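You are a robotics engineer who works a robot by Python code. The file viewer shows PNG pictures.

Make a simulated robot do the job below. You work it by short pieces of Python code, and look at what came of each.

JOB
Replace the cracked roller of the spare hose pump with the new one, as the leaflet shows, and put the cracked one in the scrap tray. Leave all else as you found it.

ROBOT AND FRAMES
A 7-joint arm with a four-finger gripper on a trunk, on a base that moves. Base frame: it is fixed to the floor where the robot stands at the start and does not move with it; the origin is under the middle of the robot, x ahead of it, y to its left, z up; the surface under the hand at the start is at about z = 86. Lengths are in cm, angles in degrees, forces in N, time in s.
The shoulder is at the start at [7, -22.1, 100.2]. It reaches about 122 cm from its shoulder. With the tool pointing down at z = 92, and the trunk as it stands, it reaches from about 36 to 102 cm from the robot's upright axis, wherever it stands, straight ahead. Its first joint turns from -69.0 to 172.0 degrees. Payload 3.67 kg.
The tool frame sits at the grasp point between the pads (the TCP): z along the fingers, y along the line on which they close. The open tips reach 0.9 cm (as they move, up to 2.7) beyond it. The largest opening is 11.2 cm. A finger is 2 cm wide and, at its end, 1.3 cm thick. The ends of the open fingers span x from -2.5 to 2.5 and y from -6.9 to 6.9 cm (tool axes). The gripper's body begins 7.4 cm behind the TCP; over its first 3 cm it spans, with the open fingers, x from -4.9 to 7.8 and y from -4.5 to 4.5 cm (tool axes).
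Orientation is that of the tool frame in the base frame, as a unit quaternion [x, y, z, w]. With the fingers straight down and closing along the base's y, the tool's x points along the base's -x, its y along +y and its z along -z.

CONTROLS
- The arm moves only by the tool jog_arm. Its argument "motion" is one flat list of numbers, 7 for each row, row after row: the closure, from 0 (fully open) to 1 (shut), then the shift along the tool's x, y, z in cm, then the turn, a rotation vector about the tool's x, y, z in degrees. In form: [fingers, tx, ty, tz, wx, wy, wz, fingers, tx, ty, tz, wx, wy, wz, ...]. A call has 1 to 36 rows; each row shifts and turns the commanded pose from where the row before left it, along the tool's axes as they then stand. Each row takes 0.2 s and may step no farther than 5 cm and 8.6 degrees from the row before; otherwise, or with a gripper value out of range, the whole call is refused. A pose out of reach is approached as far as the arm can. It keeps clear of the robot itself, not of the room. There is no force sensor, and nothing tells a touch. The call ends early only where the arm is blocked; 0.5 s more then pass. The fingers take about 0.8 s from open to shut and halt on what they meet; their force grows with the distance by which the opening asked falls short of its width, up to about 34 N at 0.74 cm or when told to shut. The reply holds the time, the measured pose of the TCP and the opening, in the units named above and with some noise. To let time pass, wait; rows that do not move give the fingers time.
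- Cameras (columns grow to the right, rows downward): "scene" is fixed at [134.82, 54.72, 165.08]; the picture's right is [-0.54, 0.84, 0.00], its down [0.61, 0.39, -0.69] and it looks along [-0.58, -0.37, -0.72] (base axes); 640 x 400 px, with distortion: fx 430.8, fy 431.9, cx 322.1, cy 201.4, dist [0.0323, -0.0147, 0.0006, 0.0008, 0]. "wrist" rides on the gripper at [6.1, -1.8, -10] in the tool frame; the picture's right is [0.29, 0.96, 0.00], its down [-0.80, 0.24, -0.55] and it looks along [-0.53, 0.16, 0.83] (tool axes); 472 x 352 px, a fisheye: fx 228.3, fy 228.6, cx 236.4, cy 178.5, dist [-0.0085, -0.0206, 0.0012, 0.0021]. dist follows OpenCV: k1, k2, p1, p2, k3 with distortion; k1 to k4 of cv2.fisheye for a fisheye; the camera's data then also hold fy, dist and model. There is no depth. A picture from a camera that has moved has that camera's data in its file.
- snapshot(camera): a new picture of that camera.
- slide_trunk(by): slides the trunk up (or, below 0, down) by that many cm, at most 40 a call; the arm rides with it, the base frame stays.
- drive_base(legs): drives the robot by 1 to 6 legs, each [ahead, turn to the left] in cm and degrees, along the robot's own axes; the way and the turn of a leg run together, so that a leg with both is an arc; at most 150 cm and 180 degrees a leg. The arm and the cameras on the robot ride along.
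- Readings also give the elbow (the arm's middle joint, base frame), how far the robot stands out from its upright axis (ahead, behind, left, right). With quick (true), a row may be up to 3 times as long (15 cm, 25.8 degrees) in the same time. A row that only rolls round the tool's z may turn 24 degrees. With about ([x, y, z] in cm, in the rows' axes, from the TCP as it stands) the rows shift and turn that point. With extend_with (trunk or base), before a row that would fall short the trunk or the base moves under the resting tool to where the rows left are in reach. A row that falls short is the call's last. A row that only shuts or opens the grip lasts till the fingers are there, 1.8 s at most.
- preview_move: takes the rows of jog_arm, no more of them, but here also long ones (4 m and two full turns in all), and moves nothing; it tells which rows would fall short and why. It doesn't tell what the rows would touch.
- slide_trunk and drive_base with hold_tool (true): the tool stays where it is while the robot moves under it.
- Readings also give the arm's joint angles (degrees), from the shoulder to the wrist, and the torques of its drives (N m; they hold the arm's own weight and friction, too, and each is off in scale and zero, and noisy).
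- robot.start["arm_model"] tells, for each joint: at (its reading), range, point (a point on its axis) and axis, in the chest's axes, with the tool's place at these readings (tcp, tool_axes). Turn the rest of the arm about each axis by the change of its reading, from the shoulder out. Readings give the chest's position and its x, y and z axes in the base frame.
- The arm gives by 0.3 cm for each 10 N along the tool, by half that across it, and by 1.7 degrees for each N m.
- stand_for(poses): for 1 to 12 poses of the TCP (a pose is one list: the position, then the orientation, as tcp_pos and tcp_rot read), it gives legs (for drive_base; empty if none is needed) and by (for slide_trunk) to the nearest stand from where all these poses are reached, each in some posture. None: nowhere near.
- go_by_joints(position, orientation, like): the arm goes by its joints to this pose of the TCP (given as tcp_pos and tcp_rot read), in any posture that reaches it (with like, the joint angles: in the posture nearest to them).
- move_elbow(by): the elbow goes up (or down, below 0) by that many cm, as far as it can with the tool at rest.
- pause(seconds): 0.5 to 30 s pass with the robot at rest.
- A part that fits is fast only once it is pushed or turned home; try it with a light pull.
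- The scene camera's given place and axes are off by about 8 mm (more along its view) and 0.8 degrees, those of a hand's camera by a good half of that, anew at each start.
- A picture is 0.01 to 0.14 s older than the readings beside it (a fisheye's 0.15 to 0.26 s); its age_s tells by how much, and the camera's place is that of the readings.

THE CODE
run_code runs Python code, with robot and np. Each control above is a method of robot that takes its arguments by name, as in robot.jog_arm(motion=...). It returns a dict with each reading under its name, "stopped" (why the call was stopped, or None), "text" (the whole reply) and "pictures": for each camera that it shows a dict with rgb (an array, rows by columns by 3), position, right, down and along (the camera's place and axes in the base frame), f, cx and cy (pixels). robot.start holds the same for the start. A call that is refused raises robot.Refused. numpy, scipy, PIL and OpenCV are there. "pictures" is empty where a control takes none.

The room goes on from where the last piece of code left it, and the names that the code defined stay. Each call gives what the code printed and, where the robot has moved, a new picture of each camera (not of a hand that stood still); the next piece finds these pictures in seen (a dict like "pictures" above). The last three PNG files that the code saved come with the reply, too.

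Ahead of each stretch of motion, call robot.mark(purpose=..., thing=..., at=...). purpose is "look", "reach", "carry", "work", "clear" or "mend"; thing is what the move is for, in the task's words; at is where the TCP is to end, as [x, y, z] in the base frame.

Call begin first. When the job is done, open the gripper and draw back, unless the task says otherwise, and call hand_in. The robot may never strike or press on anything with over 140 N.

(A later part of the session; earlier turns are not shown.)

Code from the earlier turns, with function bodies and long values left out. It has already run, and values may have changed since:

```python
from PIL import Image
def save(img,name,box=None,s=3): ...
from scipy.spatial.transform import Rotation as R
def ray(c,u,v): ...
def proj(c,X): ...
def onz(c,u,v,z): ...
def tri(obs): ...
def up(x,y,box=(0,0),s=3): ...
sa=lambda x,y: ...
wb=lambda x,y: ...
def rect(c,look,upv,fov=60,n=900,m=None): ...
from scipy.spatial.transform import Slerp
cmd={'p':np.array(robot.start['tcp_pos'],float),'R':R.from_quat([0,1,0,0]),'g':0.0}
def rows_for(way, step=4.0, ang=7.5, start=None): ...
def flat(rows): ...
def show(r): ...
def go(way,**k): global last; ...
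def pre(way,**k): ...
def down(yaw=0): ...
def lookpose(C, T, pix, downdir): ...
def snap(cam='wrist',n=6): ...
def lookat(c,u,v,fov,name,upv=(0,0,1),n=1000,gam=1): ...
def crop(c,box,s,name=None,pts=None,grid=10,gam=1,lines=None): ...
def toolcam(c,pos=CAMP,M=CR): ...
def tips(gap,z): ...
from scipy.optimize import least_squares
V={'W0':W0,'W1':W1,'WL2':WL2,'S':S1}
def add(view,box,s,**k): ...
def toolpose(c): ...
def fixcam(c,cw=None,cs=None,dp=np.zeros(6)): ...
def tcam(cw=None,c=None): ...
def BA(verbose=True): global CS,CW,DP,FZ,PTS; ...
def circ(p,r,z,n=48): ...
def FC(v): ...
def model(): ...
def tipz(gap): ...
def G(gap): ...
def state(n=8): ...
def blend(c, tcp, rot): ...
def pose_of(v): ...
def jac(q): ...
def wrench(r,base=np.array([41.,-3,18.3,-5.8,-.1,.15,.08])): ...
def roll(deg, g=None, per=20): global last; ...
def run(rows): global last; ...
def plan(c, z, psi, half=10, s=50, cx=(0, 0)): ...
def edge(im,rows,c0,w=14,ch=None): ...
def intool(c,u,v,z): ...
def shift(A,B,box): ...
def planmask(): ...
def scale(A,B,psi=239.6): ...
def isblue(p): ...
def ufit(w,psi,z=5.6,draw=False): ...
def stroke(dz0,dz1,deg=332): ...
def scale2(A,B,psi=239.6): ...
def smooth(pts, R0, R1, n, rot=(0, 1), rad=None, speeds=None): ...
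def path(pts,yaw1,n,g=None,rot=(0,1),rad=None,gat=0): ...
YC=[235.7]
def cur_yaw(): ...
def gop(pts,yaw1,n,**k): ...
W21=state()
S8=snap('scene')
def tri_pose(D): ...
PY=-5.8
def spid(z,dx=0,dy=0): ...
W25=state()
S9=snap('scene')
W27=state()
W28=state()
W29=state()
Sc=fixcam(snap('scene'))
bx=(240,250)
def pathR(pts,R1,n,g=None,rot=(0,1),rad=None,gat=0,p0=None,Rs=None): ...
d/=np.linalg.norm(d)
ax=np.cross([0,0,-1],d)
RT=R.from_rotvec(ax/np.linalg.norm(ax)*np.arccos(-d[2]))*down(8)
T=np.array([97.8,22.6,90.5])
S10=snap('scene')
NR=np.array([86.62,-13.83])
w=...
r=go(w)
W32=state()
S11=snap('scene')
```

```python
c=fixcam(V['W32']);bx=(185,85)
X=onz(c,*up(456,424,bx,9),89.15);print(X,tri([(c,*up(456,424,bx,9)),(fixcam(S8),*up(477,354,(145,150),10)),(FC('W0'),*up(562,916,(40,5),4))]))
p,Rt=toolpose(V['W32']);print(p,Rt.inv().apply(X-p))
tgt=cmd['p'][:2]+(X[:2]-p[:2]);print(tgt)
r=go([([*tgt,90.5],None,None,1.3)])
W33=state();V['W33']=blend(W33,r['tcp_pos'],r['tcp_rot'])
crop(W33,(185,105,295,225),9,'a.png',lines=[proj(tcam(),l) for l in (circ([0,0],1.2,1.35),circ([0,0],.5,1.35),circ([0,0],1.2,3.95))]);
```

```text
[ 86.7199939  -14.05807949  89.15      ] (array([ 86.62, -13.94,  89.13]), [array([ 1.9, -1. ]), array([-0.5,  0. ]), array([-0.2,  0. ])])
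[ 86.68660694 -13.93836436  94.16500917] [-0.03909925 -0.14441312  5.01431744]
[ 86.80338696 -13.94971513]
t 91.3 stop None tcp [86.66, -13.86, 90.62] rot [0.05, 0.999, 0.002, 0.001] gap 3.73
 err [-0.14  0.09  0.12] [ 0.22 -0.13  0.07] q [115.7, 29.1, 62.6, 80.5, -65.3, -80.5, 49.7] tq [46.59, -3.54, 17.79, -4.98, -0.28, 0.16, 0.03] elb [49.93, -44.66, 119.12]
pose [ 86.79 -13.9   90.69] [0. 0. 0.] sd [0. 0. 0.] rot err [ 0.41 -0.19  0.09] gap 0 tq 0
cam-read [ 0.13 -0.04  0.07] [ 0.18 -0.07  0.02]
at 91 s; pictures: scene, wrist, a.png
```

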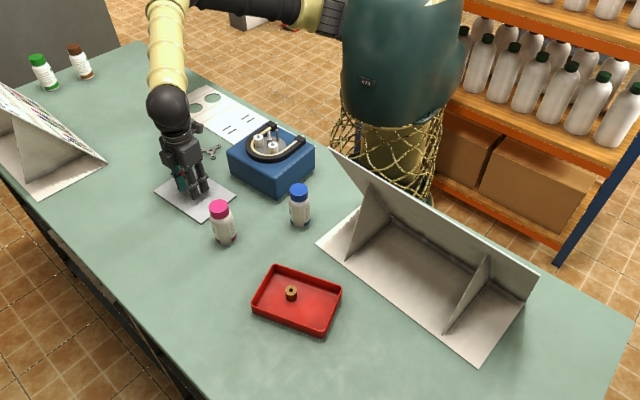

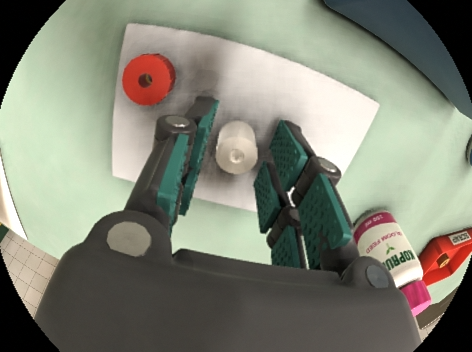

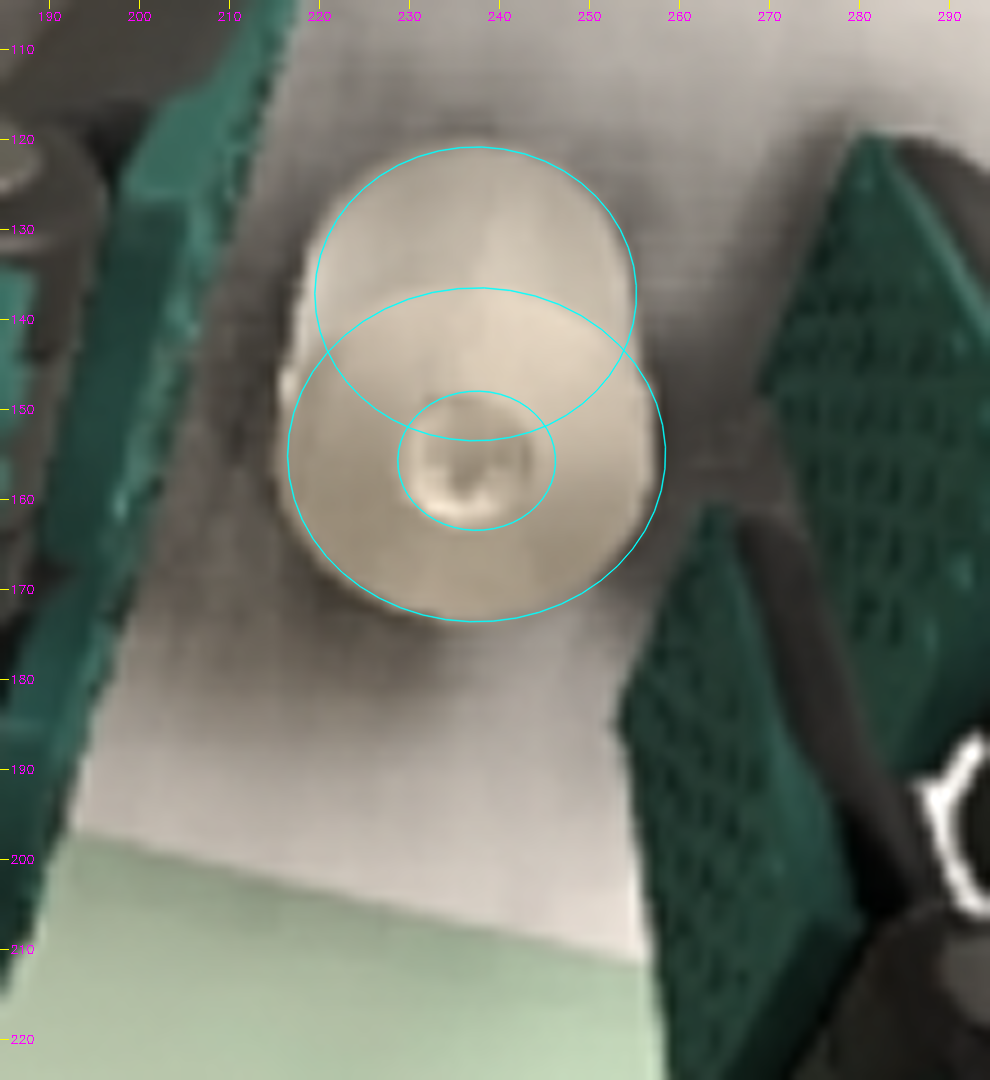

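```python
r=go([(cmd['p'],None,G(1.7))])
W34=state()
robot.mark(purpose='carry',thing='new roller',at=[66.75,-1.55,99.2])
r=gop([[86.7,-13.9,106.5],[66.95,-1.55,109],[66.95,-1.55,103.3]],PY,16,rad=6)
W35=state();V['W35']=blend(W35,r['tcp_pos'],r['tcp_rot'])
Image.fromarray(np.hstack([crop(W27,(185,95,295,215),7),crop(W35,(185,95,295,215),7)])).save('a.png')
Image.fromarray(np.hstack([crop(W29,(205,105,275,185),9),crop(W35,(205,105,275,185),9)])).save('b.png')
S12=snap('scene');crop(S12,(245,100,305,160),15,'c.png')
for n,bx in dict(clampL=(166,52,206,86),clampR=(287,90,327,122),cornerL=(150,34,172,56),cornerR=(322,84,345,108),hose=(212,192,240,210)).items(): print(n,shift(W27,W35,bx))
```

```text
t 92.1 stop None tcp [86.65, -13.87, 90.58] rot [0.05, 0.999, 0.002, 0.0] gap 2.08
 err [-0.15  0.08  0.08] [ 0.23 -0.01  0.07] q [115.7, 29.1, 62.6, 80.6, -65.3, -80.5, 49.7] tq [46.46, -3.77, 18.03, -4.96, -0.3, 0.23, 0.07] elb [49.93, -44.66, 119.12]
pose [ 86.79 -13.92  90.65] [0. 0. 0.] sd [0. 0. 0.] rot err [ 0.46 -0.18  0.09] gap 0 tq 0
rows 16 max step 3.46 0.0
t 95.7 stop None tcp [66.82, -1.7, 103.3] rot [0.05, 0.999, 0.002, 0.0] gap 2.08
 err [-0.13 -0.15  0.  ] [ 0.23 -0.01  0.07] q [129.8, 28.5, 68.5, 102.9, -56.4, -82.7, 71.3] tq [38.33, -3.09, 17.45, -6.73, -0.08, 0.14, -0.03] elb [44.29, -43.96, 129.26]
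pose [ 66.99  -1.57 103.44] [0. 0. 0.] sd [0. 0. 0.] rot err [ 0.35 -0.17  0.07] gap 0 tq 0
cam-read [0.17 0.13 0.14] [ 0.12 -0.15  0.  ]
clampL [ 0.96 -1.19]
clampR [ 0.91 -0.72]
cornerL [ 0.64 -1.29]
cornerR [ 0.77 -0.3 ]
hose [ 0.64 -0.28]
at 96 s; pictures: scene, wrist, a.png, b.png, c.png
```

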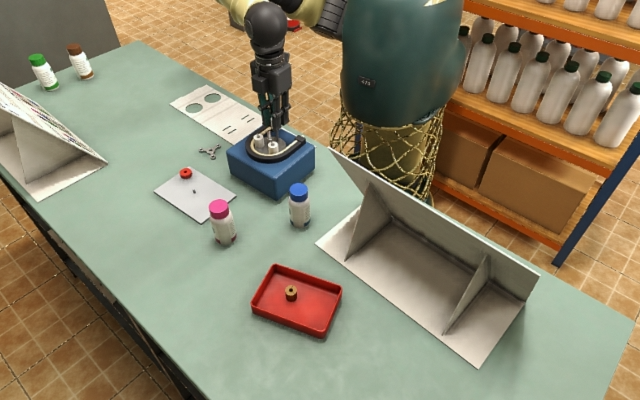

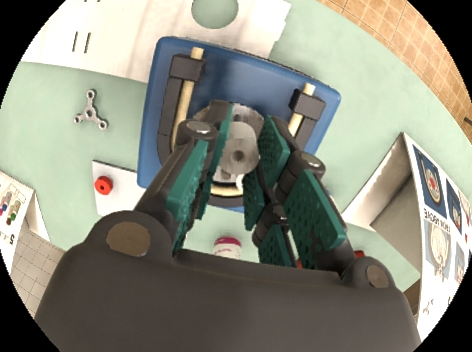

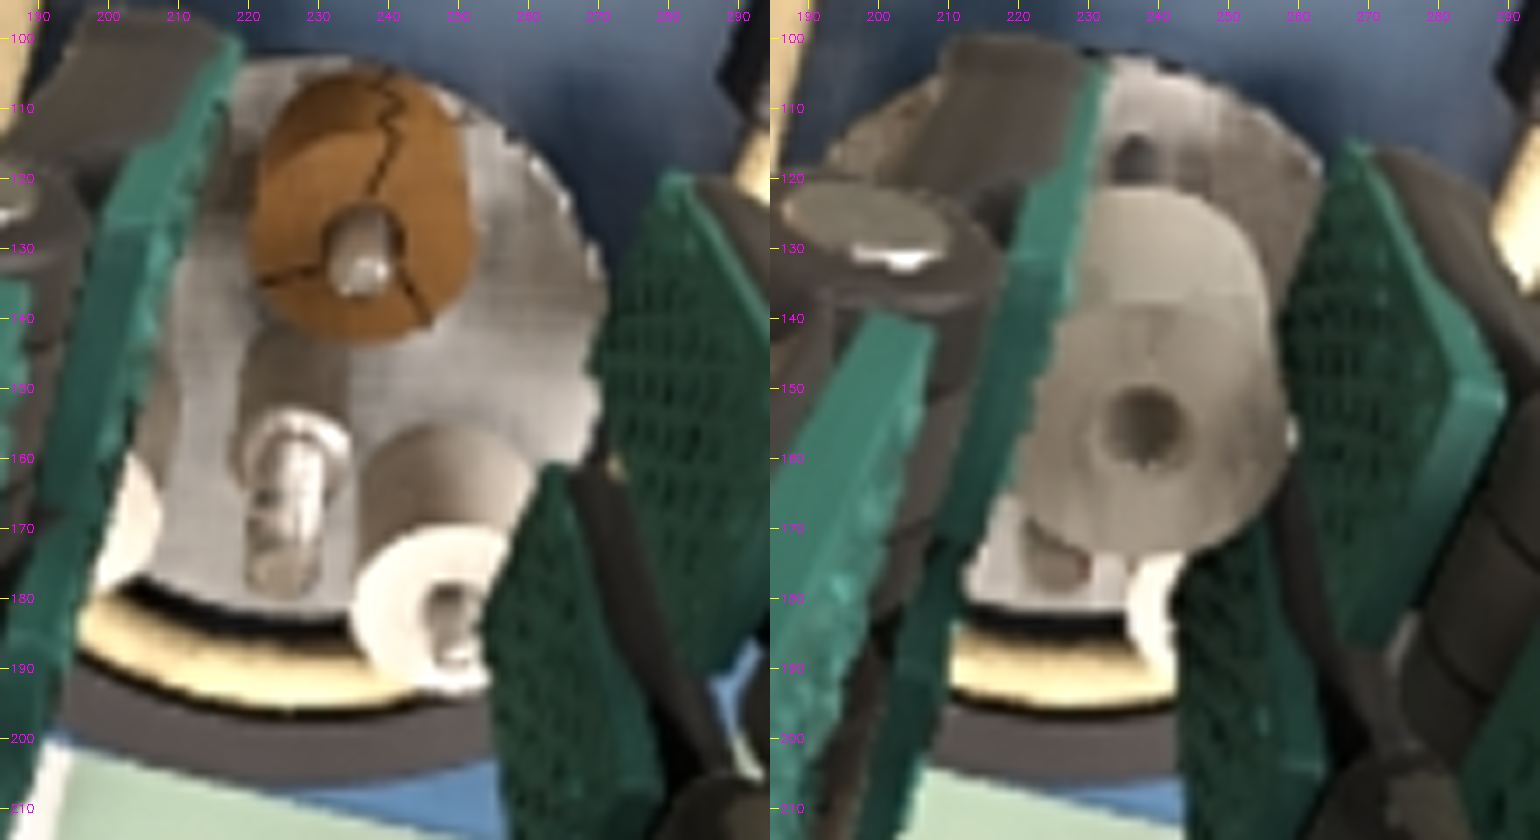

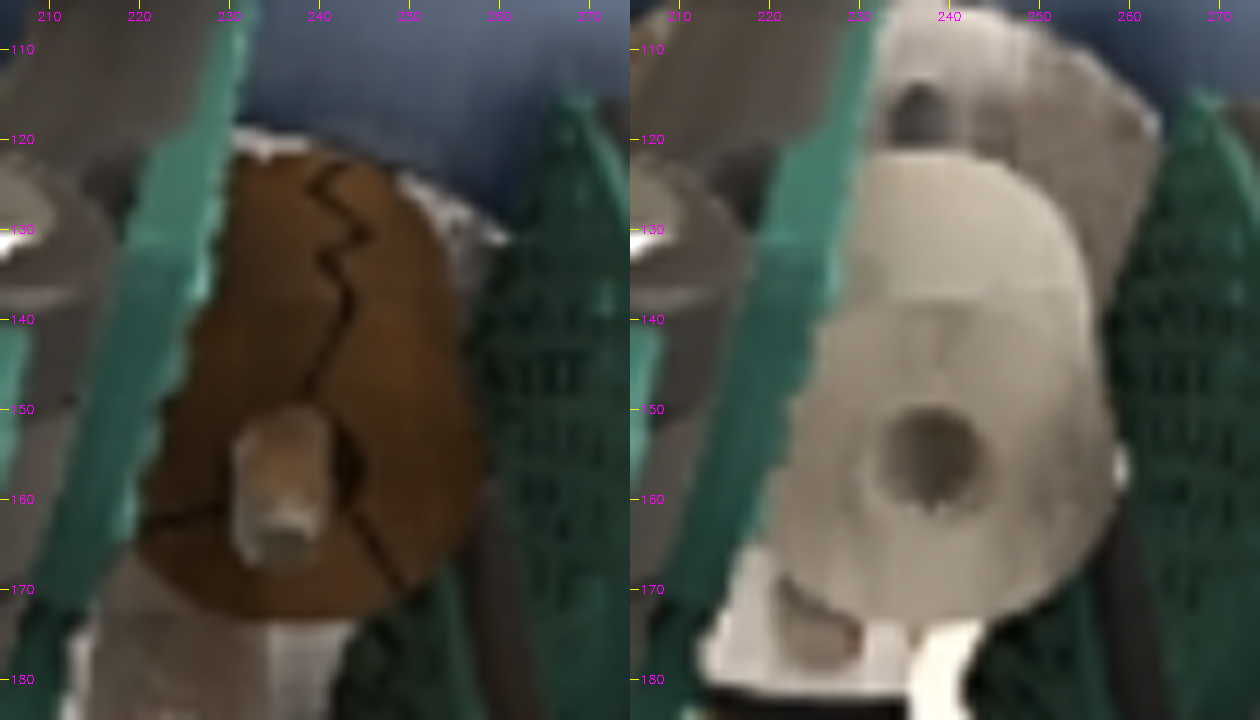

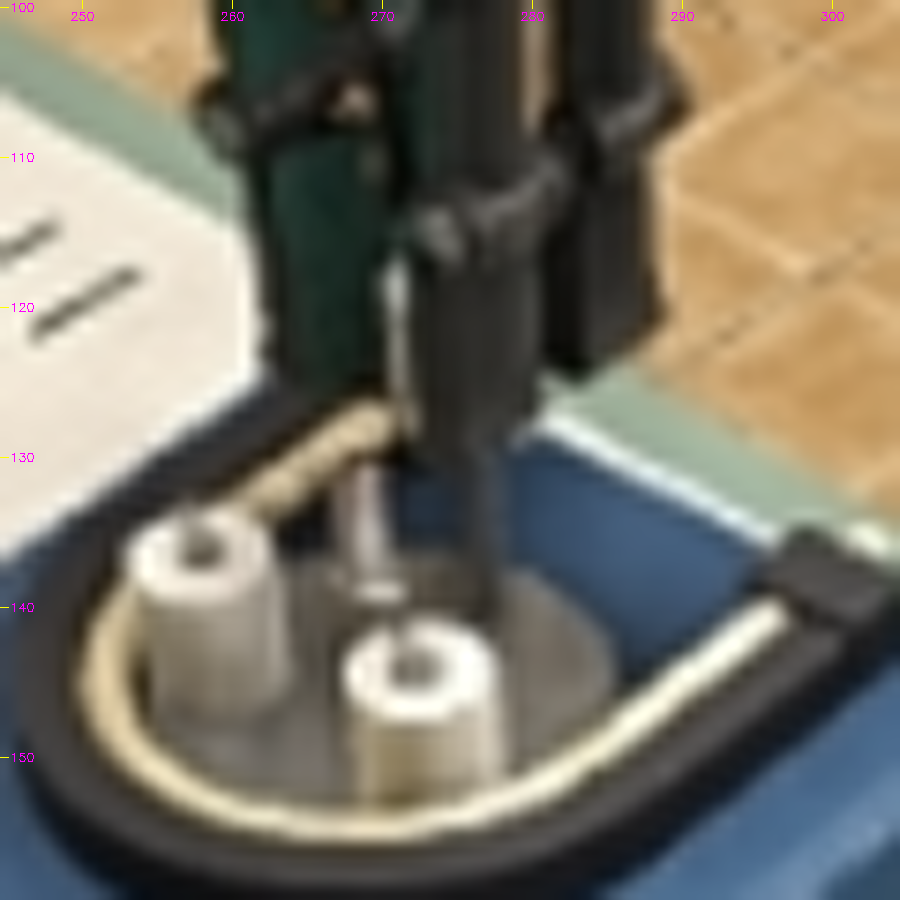

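```python
Image.fromarray(np.hstack([crop(S8,(175,165,210,205),20),crop(S12,(175,165,210,205),20)])).save('a.png')
tc=tcam();print(proj(tc,[[0,0,4.65],[0,0,1.4],[0,0,4.0],[0,0,8.1]]).round(1))
crop(W35,(205,105,275,185),12,'b.png',lines=[proj(tc,l) for l in (circ([0,0],1.2,1.42),circ([0,0],.35,1.55),circ([0,0],1.2,4.0),circ([0,0],.3,8.1))]);
```

```text
[[237.3 133.7]
 [237.5 155.4]
 [237.4 137.4]
 [237.2 118. ]]
at 96 s; pictures: a.png, b.png
```

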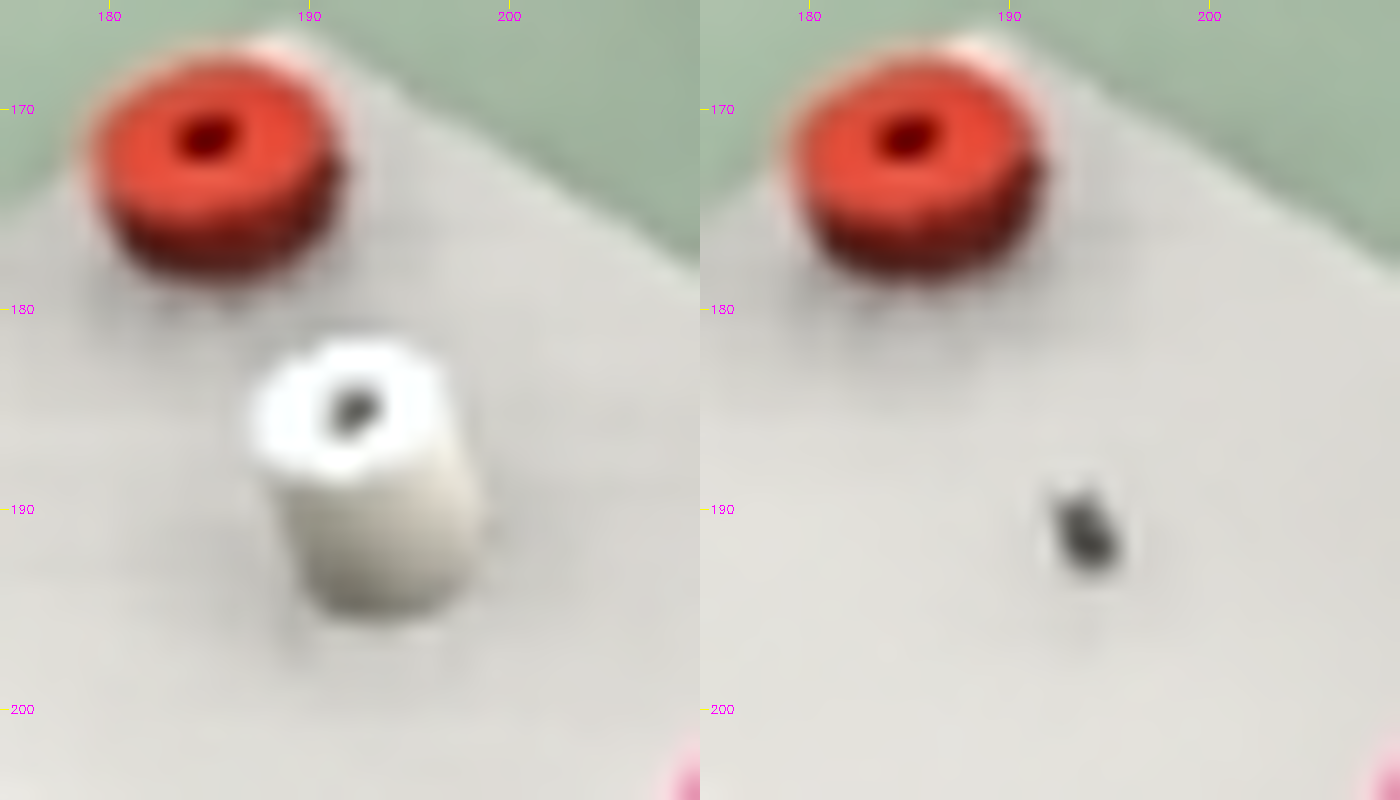

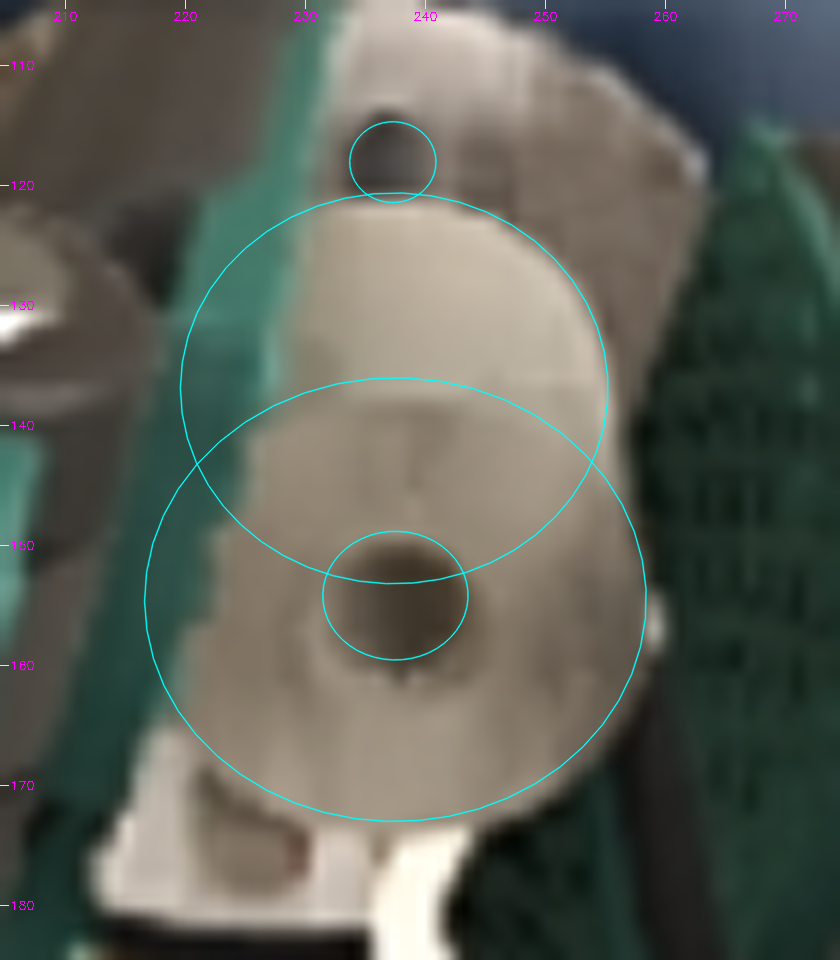

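```python
r=go([([66.88,-1.57,102.8],None,None,.5),([66.88,-1.57,101.9],None,None,.3)]);print(wrench(r))
W36=state()
Image.fromarray(np.hstack([crop(W35,(185,95,295,215),7),crop(W36,(185,95,295,215),7)])).save('a.png')
```

```text
t 97.0 stop None tcp [66.86, -1.69, 101.88] rot [0.05, 0.999, 0.002, 0.0] gap 2.08
 err [-0.02 -0.12 -0.02] [ 0.23 -0.01  0.07] q [128.9, 28.7, 68.3, 103.7, -57.4, -81.8, 71.8] tq [38.74, -2.39, 17.35, -6.37, -0.24, 0.12, 0.1] elb [44.44, -43.9, 128.6]
[ 0.9 -0.5 -1.8]
pose [ 66.8   -1.47 101.93] [0. 0. 0.] sd [0. 0. 0.] rot err [ 0.38 -0.16  0.19] gap 0 tq 0
at 97 s; pictures: scene, wrist, a.png
```

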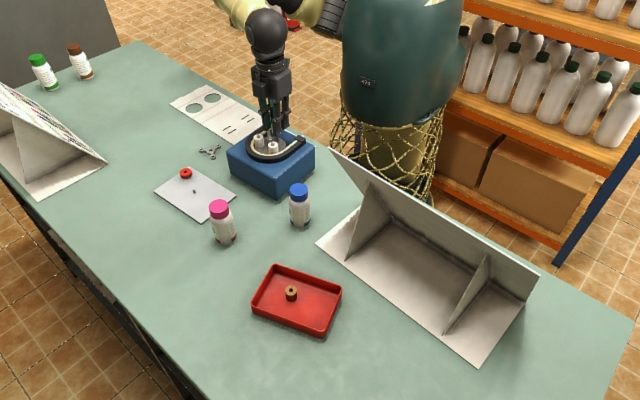

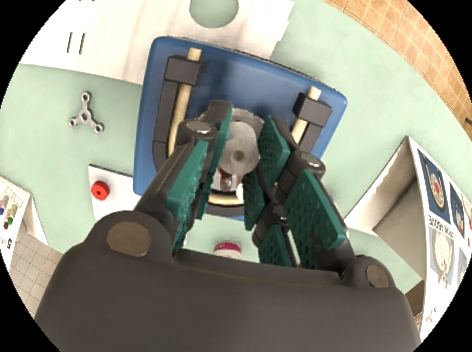

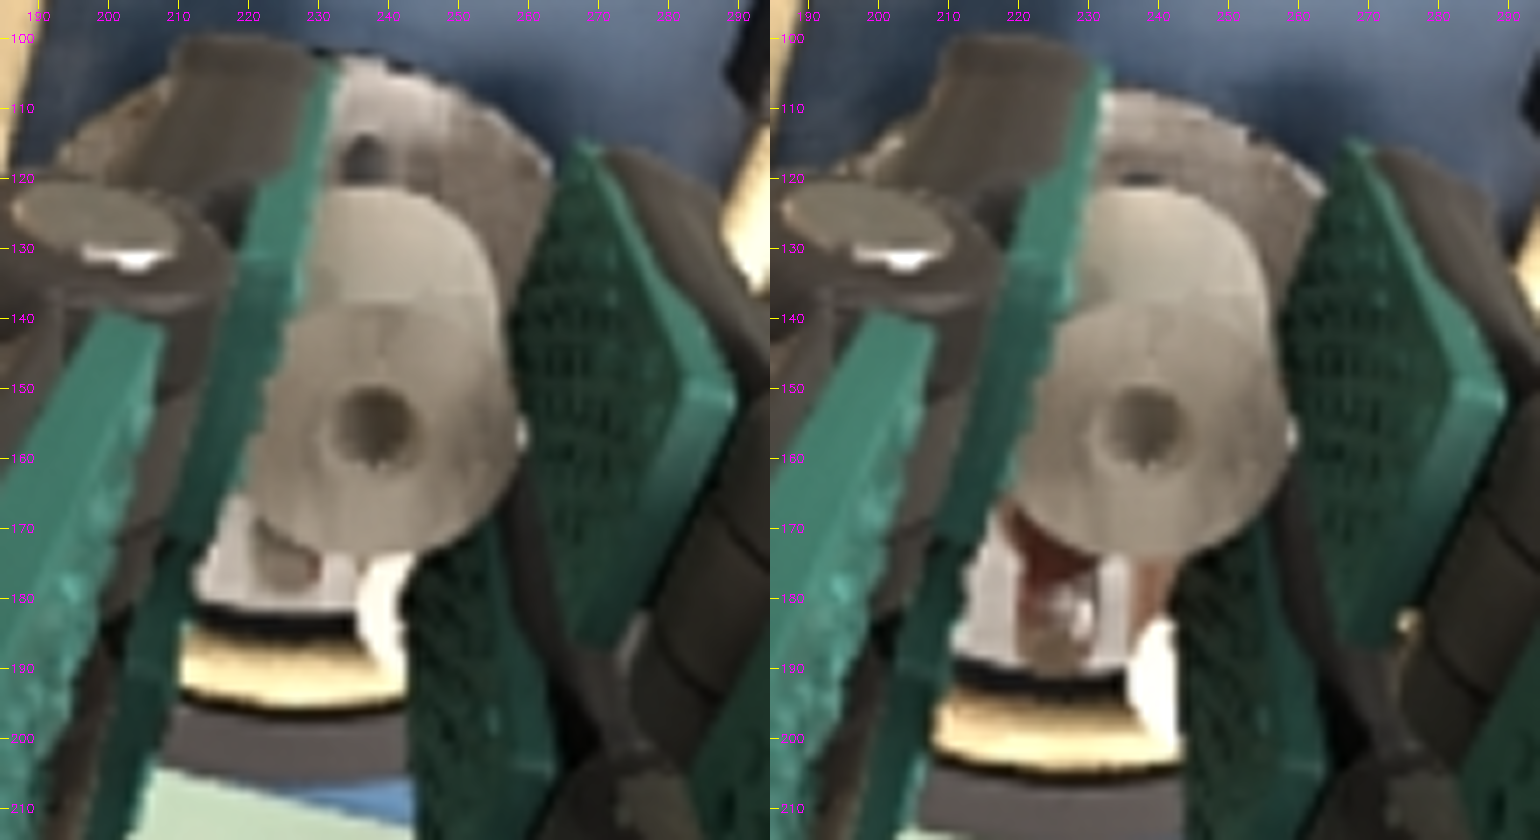

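```python
r=go([([66.9,-1.56,99.8],None,None,.7),([66.9,-1.56,99.05],None,None,.38)]);print(wrench(r))
W37=state()
Image.fromarray(np.hstack([crop(W29,(185,105,295,225),7),crop(W37,(185,105,295,225),7)])).save('a.png')
```

```text
t 98.5 stop None tcp [66.84, -1.57, 99.09] rot [0.05, 0.999, 0.003, 0.001] gap 2.08
 err [-0.06 -0.01  0.04] [ 0.34 -0.13  0.07] q [127.5, 28.8, 67.2, 105.3, -59.1, -79.6, 72.8] tq [38.45, -3.47, 16.98, -5.53, 0.19, -0.16, 0.11] elb [45.27, -44.32, 127.82]
[-1.3 -0.8 -2.5]
pose [66.73 -1.63 99.15] [0. 0. 0.] sd [0. 0. 0.] rot err [ 0.38 -0.27  0.09] gap 0 tq 0
at 98 s; pictures: scene, wrist, a.png
```

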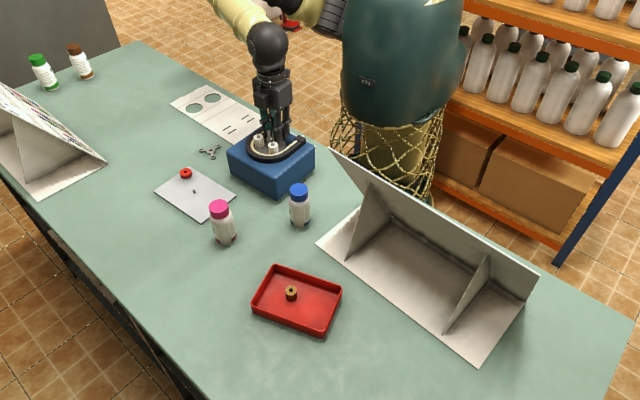

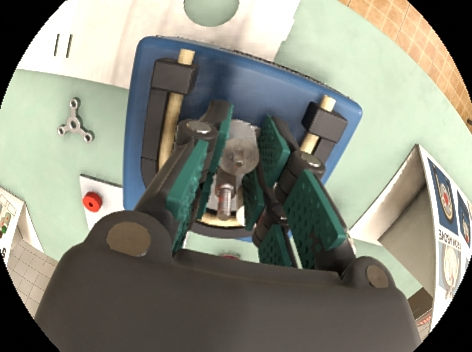

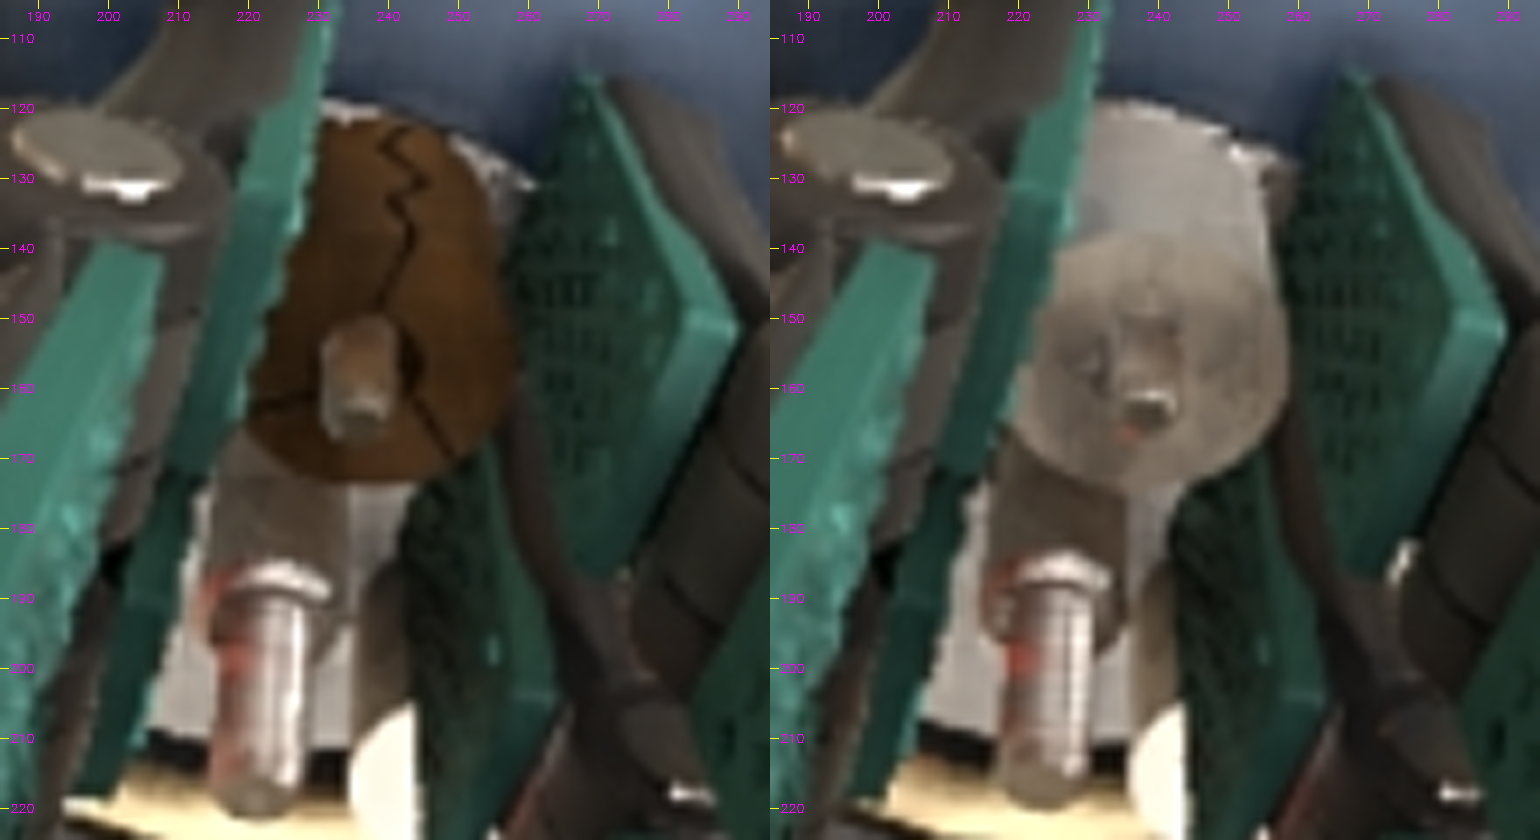

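```python
def fit_spider(uv,c=None):
    # uv: dict F,L,R,H of pixels; returns hub x,y,z, yaw in the tool frame
    tc=tcam()
    def pts(p):
        o={'H':np.array(p[:3])}
        for k,a in(('F',0),('L',-120),('R',120)): o[k]=o['H']+2.82*np.array([np.cos(np.radians(a+p[3])),np.sin(np.radians(a+p[3])),0])
        return o
    s=least_squares(lambda p:np.concatenate([proj(tc,pts(p)[k])[0]-uv[k] for k in uv]),[1.4,0,2,0])
    return s.x.round(3),np.abs(s.fun).max().round(2)
U=lambda d,bx,s:{k:np.array(up(*v,bx,s)) for k,v in d.items()}
print('W25',fit_spider(U(dict(F=(519,179),L=(139,519),R=(601,645),H=(421,457)),(175,55),6)))
print('W26',fit_spider(U(dict(F=(523,167),L=(148,503),R=(603,628),H=(426,441)),(175,55),6)))
robot.mark(purpose='clear',thing='new roller',at=[66.9,-1.56,99.1])
r=go([(cmd['p'],None,G(3.6))])
W38=state()
robot.mark(purpose='reach',thing='retainer',at=[73.3,-22,88.6])
w=[([66.9,-1.56,101.5],None,None,1.3)]+pathR([[66.9,-1.56,107],[73.3,-22,104],[73.3,-22,90],],down(PY),13,rad=5,g=G(7.0),gat=2,p0=[66.9,-1.56,101.5])+[([73.3,-22,88.57],None,None,.75)]
pre(w);r=go(w)
W39=state();V39=blend(W39,r['tcp_pos'],r['tcp_rot'])
Image.fromarray(np.hstack([crop(W28,(185,105,295,225),7),crop(W38,(185,105,295,225),7)])).save('a.png')
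Image.fromarray(np.hstack([crop(W25,(175,55,305,185),6),crop(W39,(175,55,305,185),6)])).save('b.png')
S13=snap('scene');Image.fromarray(np.hstack([crop(S9,(245,115,305,165),13),crop(S13,(245,115,305,165),13)])).save('c.png')
```

```text
W25 (array([1.341, 0.017, 2.028, 0.038]), np.float64(0.24))
W26 (array([1.423, 0.05 , 2.271, 0.051]), np.float64(0.31))
t 99.0 stop None tcp [66.85, -1.6, 99.06] rot [0.05, 0.999, 0.003, 0.001] gap 3.6
 err [-0.05 -0.04  0.01] [ 0.34 -0.13  0.07] q [127.6, 28.9, 67.2, 105.3, -59.2, -79.6, 72.8] tq [38.14, -2.65, 17.84, -6.6, -0.14, 0.07, 0.04] elb [45.27, -44.32, 127.82]
pose [66.74 -1.66 99.11] [0. 0. 0.] sd [0. 0. 0.] rot err [ 0.38 -0.3   0.09] gap 0 tq 0
17 every row is in reach
t 102.8 stop None tcp [73.29, -22.0, 88.65] rot [0.049, 0.999, 0.001, 0.002] gap 7.0
 err [-0.01  0.    0.08] [ 0.1  -0.23  0.18] q [121.3, 45.4, 60.2, 104.7, -70.7, -78.7, 57.4] tq [38.87, -10.3, 18.78, -3.72, -0.26, 0.21, 0.0] elb [41.18, -57.2, 118.84]
pose [ 73.25 -21.86  88.53] [0. 0. 0.] sd [0. 0. 0.] rot err [ 0.19 -0.32  0.12] gap 0 tq 0
cam-read [-0.04  0.14 -0.12] [ 0.08 -0.08 -0.07]
at 103 s; pictures: scene, wrist, a.png, b.png, c.png
```

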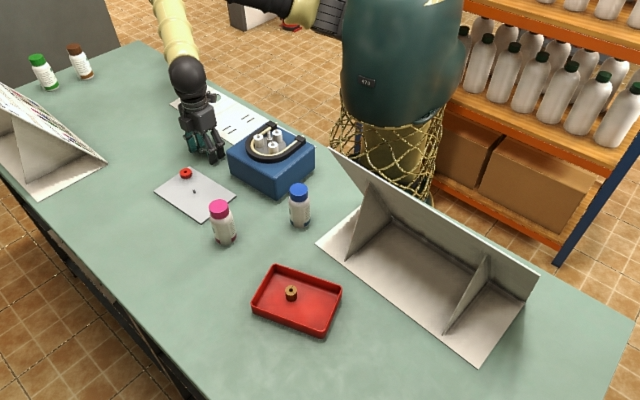

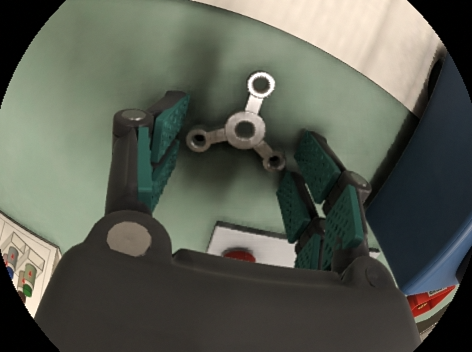

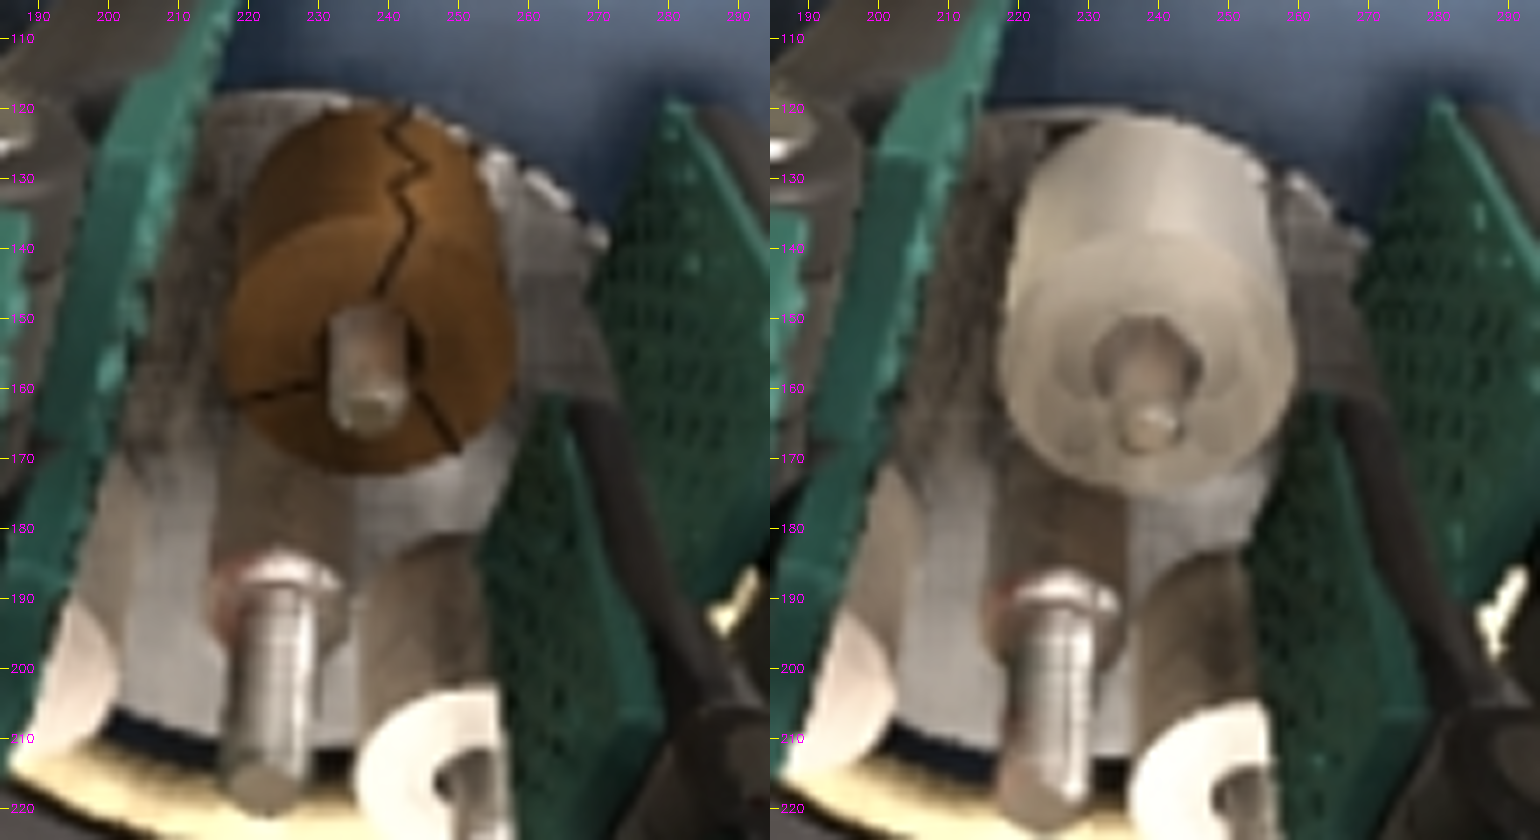

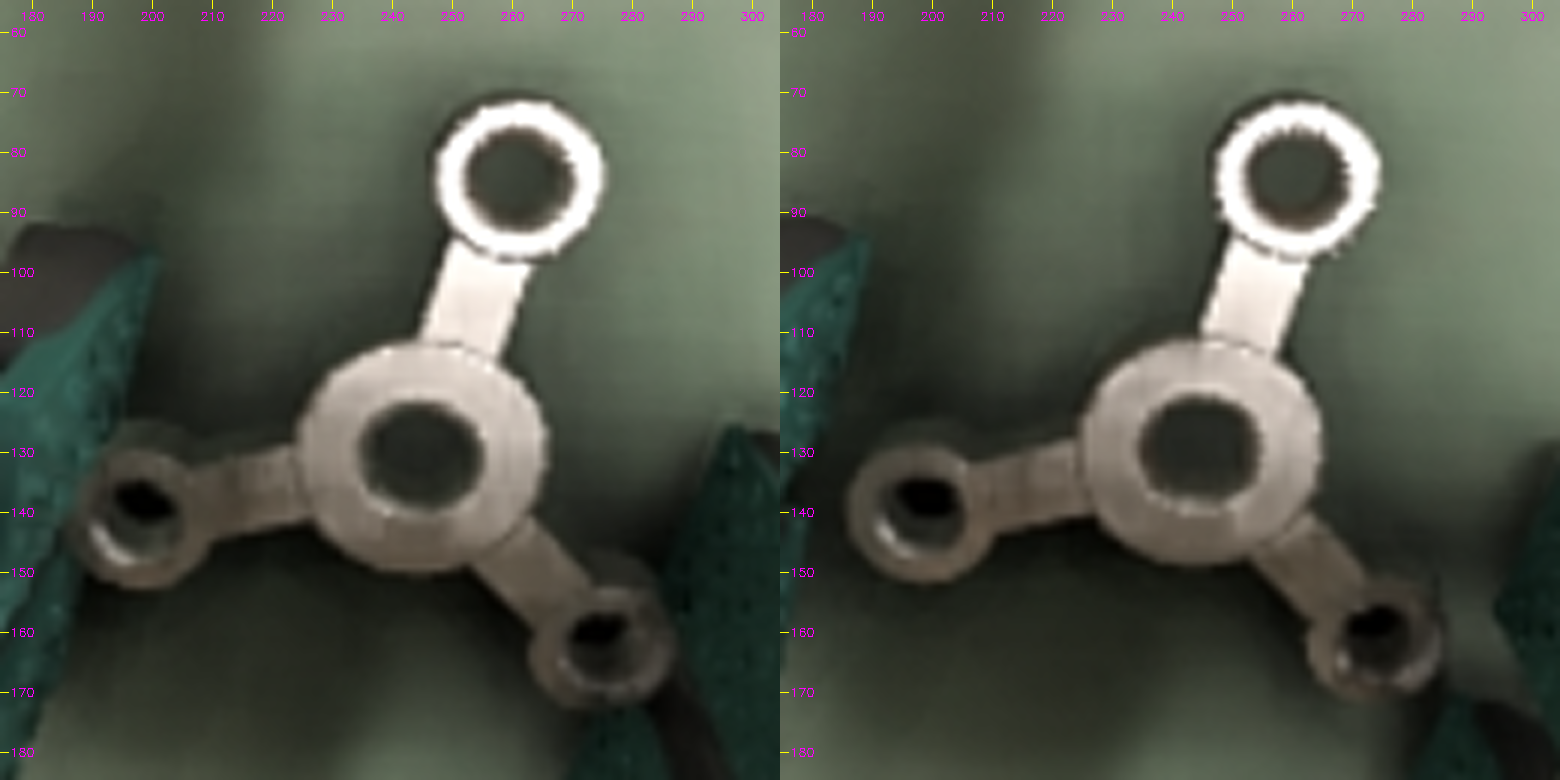

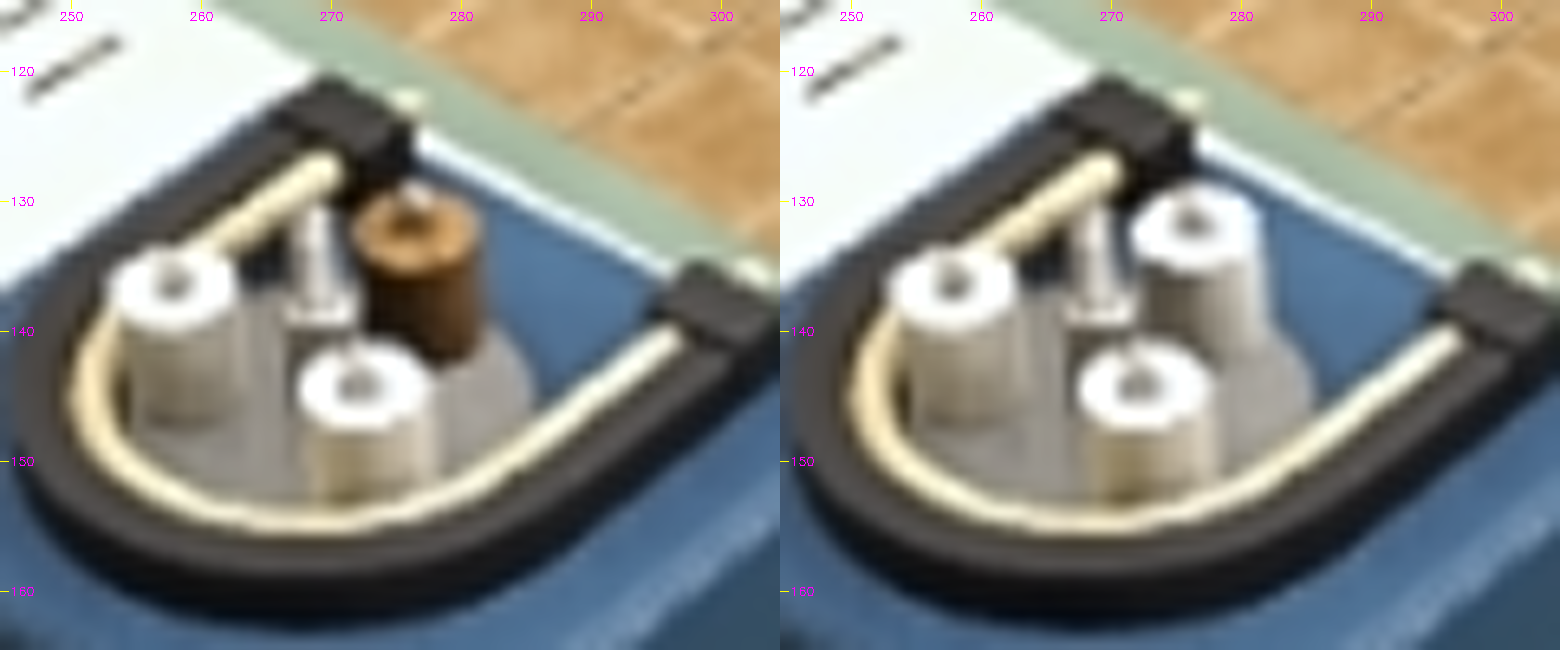

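```python
print('W39',fit_spider(U(dict(F=(517,178),L=(143,513),R=(596,637),H=(419,452)),(175,55),6)))
r=go([([73.33,-22.02,88.42],None,G(6.6)),([73.33,-22.02,88.42],None,G(5.4))])
W40=state()
robot.mark(purpose='carry',thing='retainer',at=[71.0,-1.95,100.55])
r=gop([[73.33,-22.02,105],[71.05,-1.95,108],[71.05,-1.95,103.4]],PY,15,rad=6)
W41=state();V['W41']=blend(W41,r['tcp_pos'],r['tcp_rot'])
Image.fromarray(np.hstack([crop(W25,(175,55,305,185),6),crop(W40,(175,55,305,185),6)])).save('a.png')
Image.fromarray(np.hstack([crop(W21,(175,55,305,185),6),crop(W41,(175,55,305,185),6)])).save('b.png')
for n,bx in dict(clampL=(180,2,226,34),clampR=(305,42,352,80),cornerR=(345,50,366,72),hose=(225,152,255,180)).items(): print(n,shift(W21,W41,bx))
```

```text
W39 (array([1.302, 0.024, 2.266, 0.141]), np.float64(0.35))
t 103.5 stop None tcp [73.3, -22.05, 88.62] rot [0.049, 0.999, 0.0, 0.002] gap 5.82
 err [-0.03 -0.03  0.2 ] [-0.01 -0.23  0.18] q [121.3, 45.4, 60.1, 104.7, -70.8, -78.7, 57.4] tq [36.81, -10.45, 16.57, -3.5, -0.3, 0.01, 0.01] elb [41.12, -57.24, 118.97]
pose [ 73.25 -21.92  88.51] [0. 0. 0.] sd [0. 0. 0.] rot err [ 0.08 -0.32  0.13] gap 0 tq 0
rows 15 max step 3.39 0.0
t 106.9 stop None tcp [71.03, -1.9, 103.42] rot [0.049, 0.999, 0.001, 0.002] gap 5.82
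 err [-0.02  0.05  0.02] [ 0.1  -0.23  0.18] q [128.0, 27.0, 68.1, 97.3, -57.4, -83.9, 67.7] tq [40.93, -1.94, 17.74, -6.72, -0.1, 0.14, 0.02] elb [45.47, -43.03, 129.04]
pose [ 71.04  -1.82 103.48] [0. 0. 0.] sd [0. 0. 0.] rot err [ 0.21 -0.43  0.06] gap 0 tq 0
cam-read [0.01 0.08 0.06] [ 0.11 -0.19 -0.12]
clampL [-2.46  0.33]
clampR [-3.86 -3.59]
cornerR [-4.12 -4.06]
hose [-1.74 -3.93]
at 107 s; pictures: scene, wrist, a.png, b.png
```

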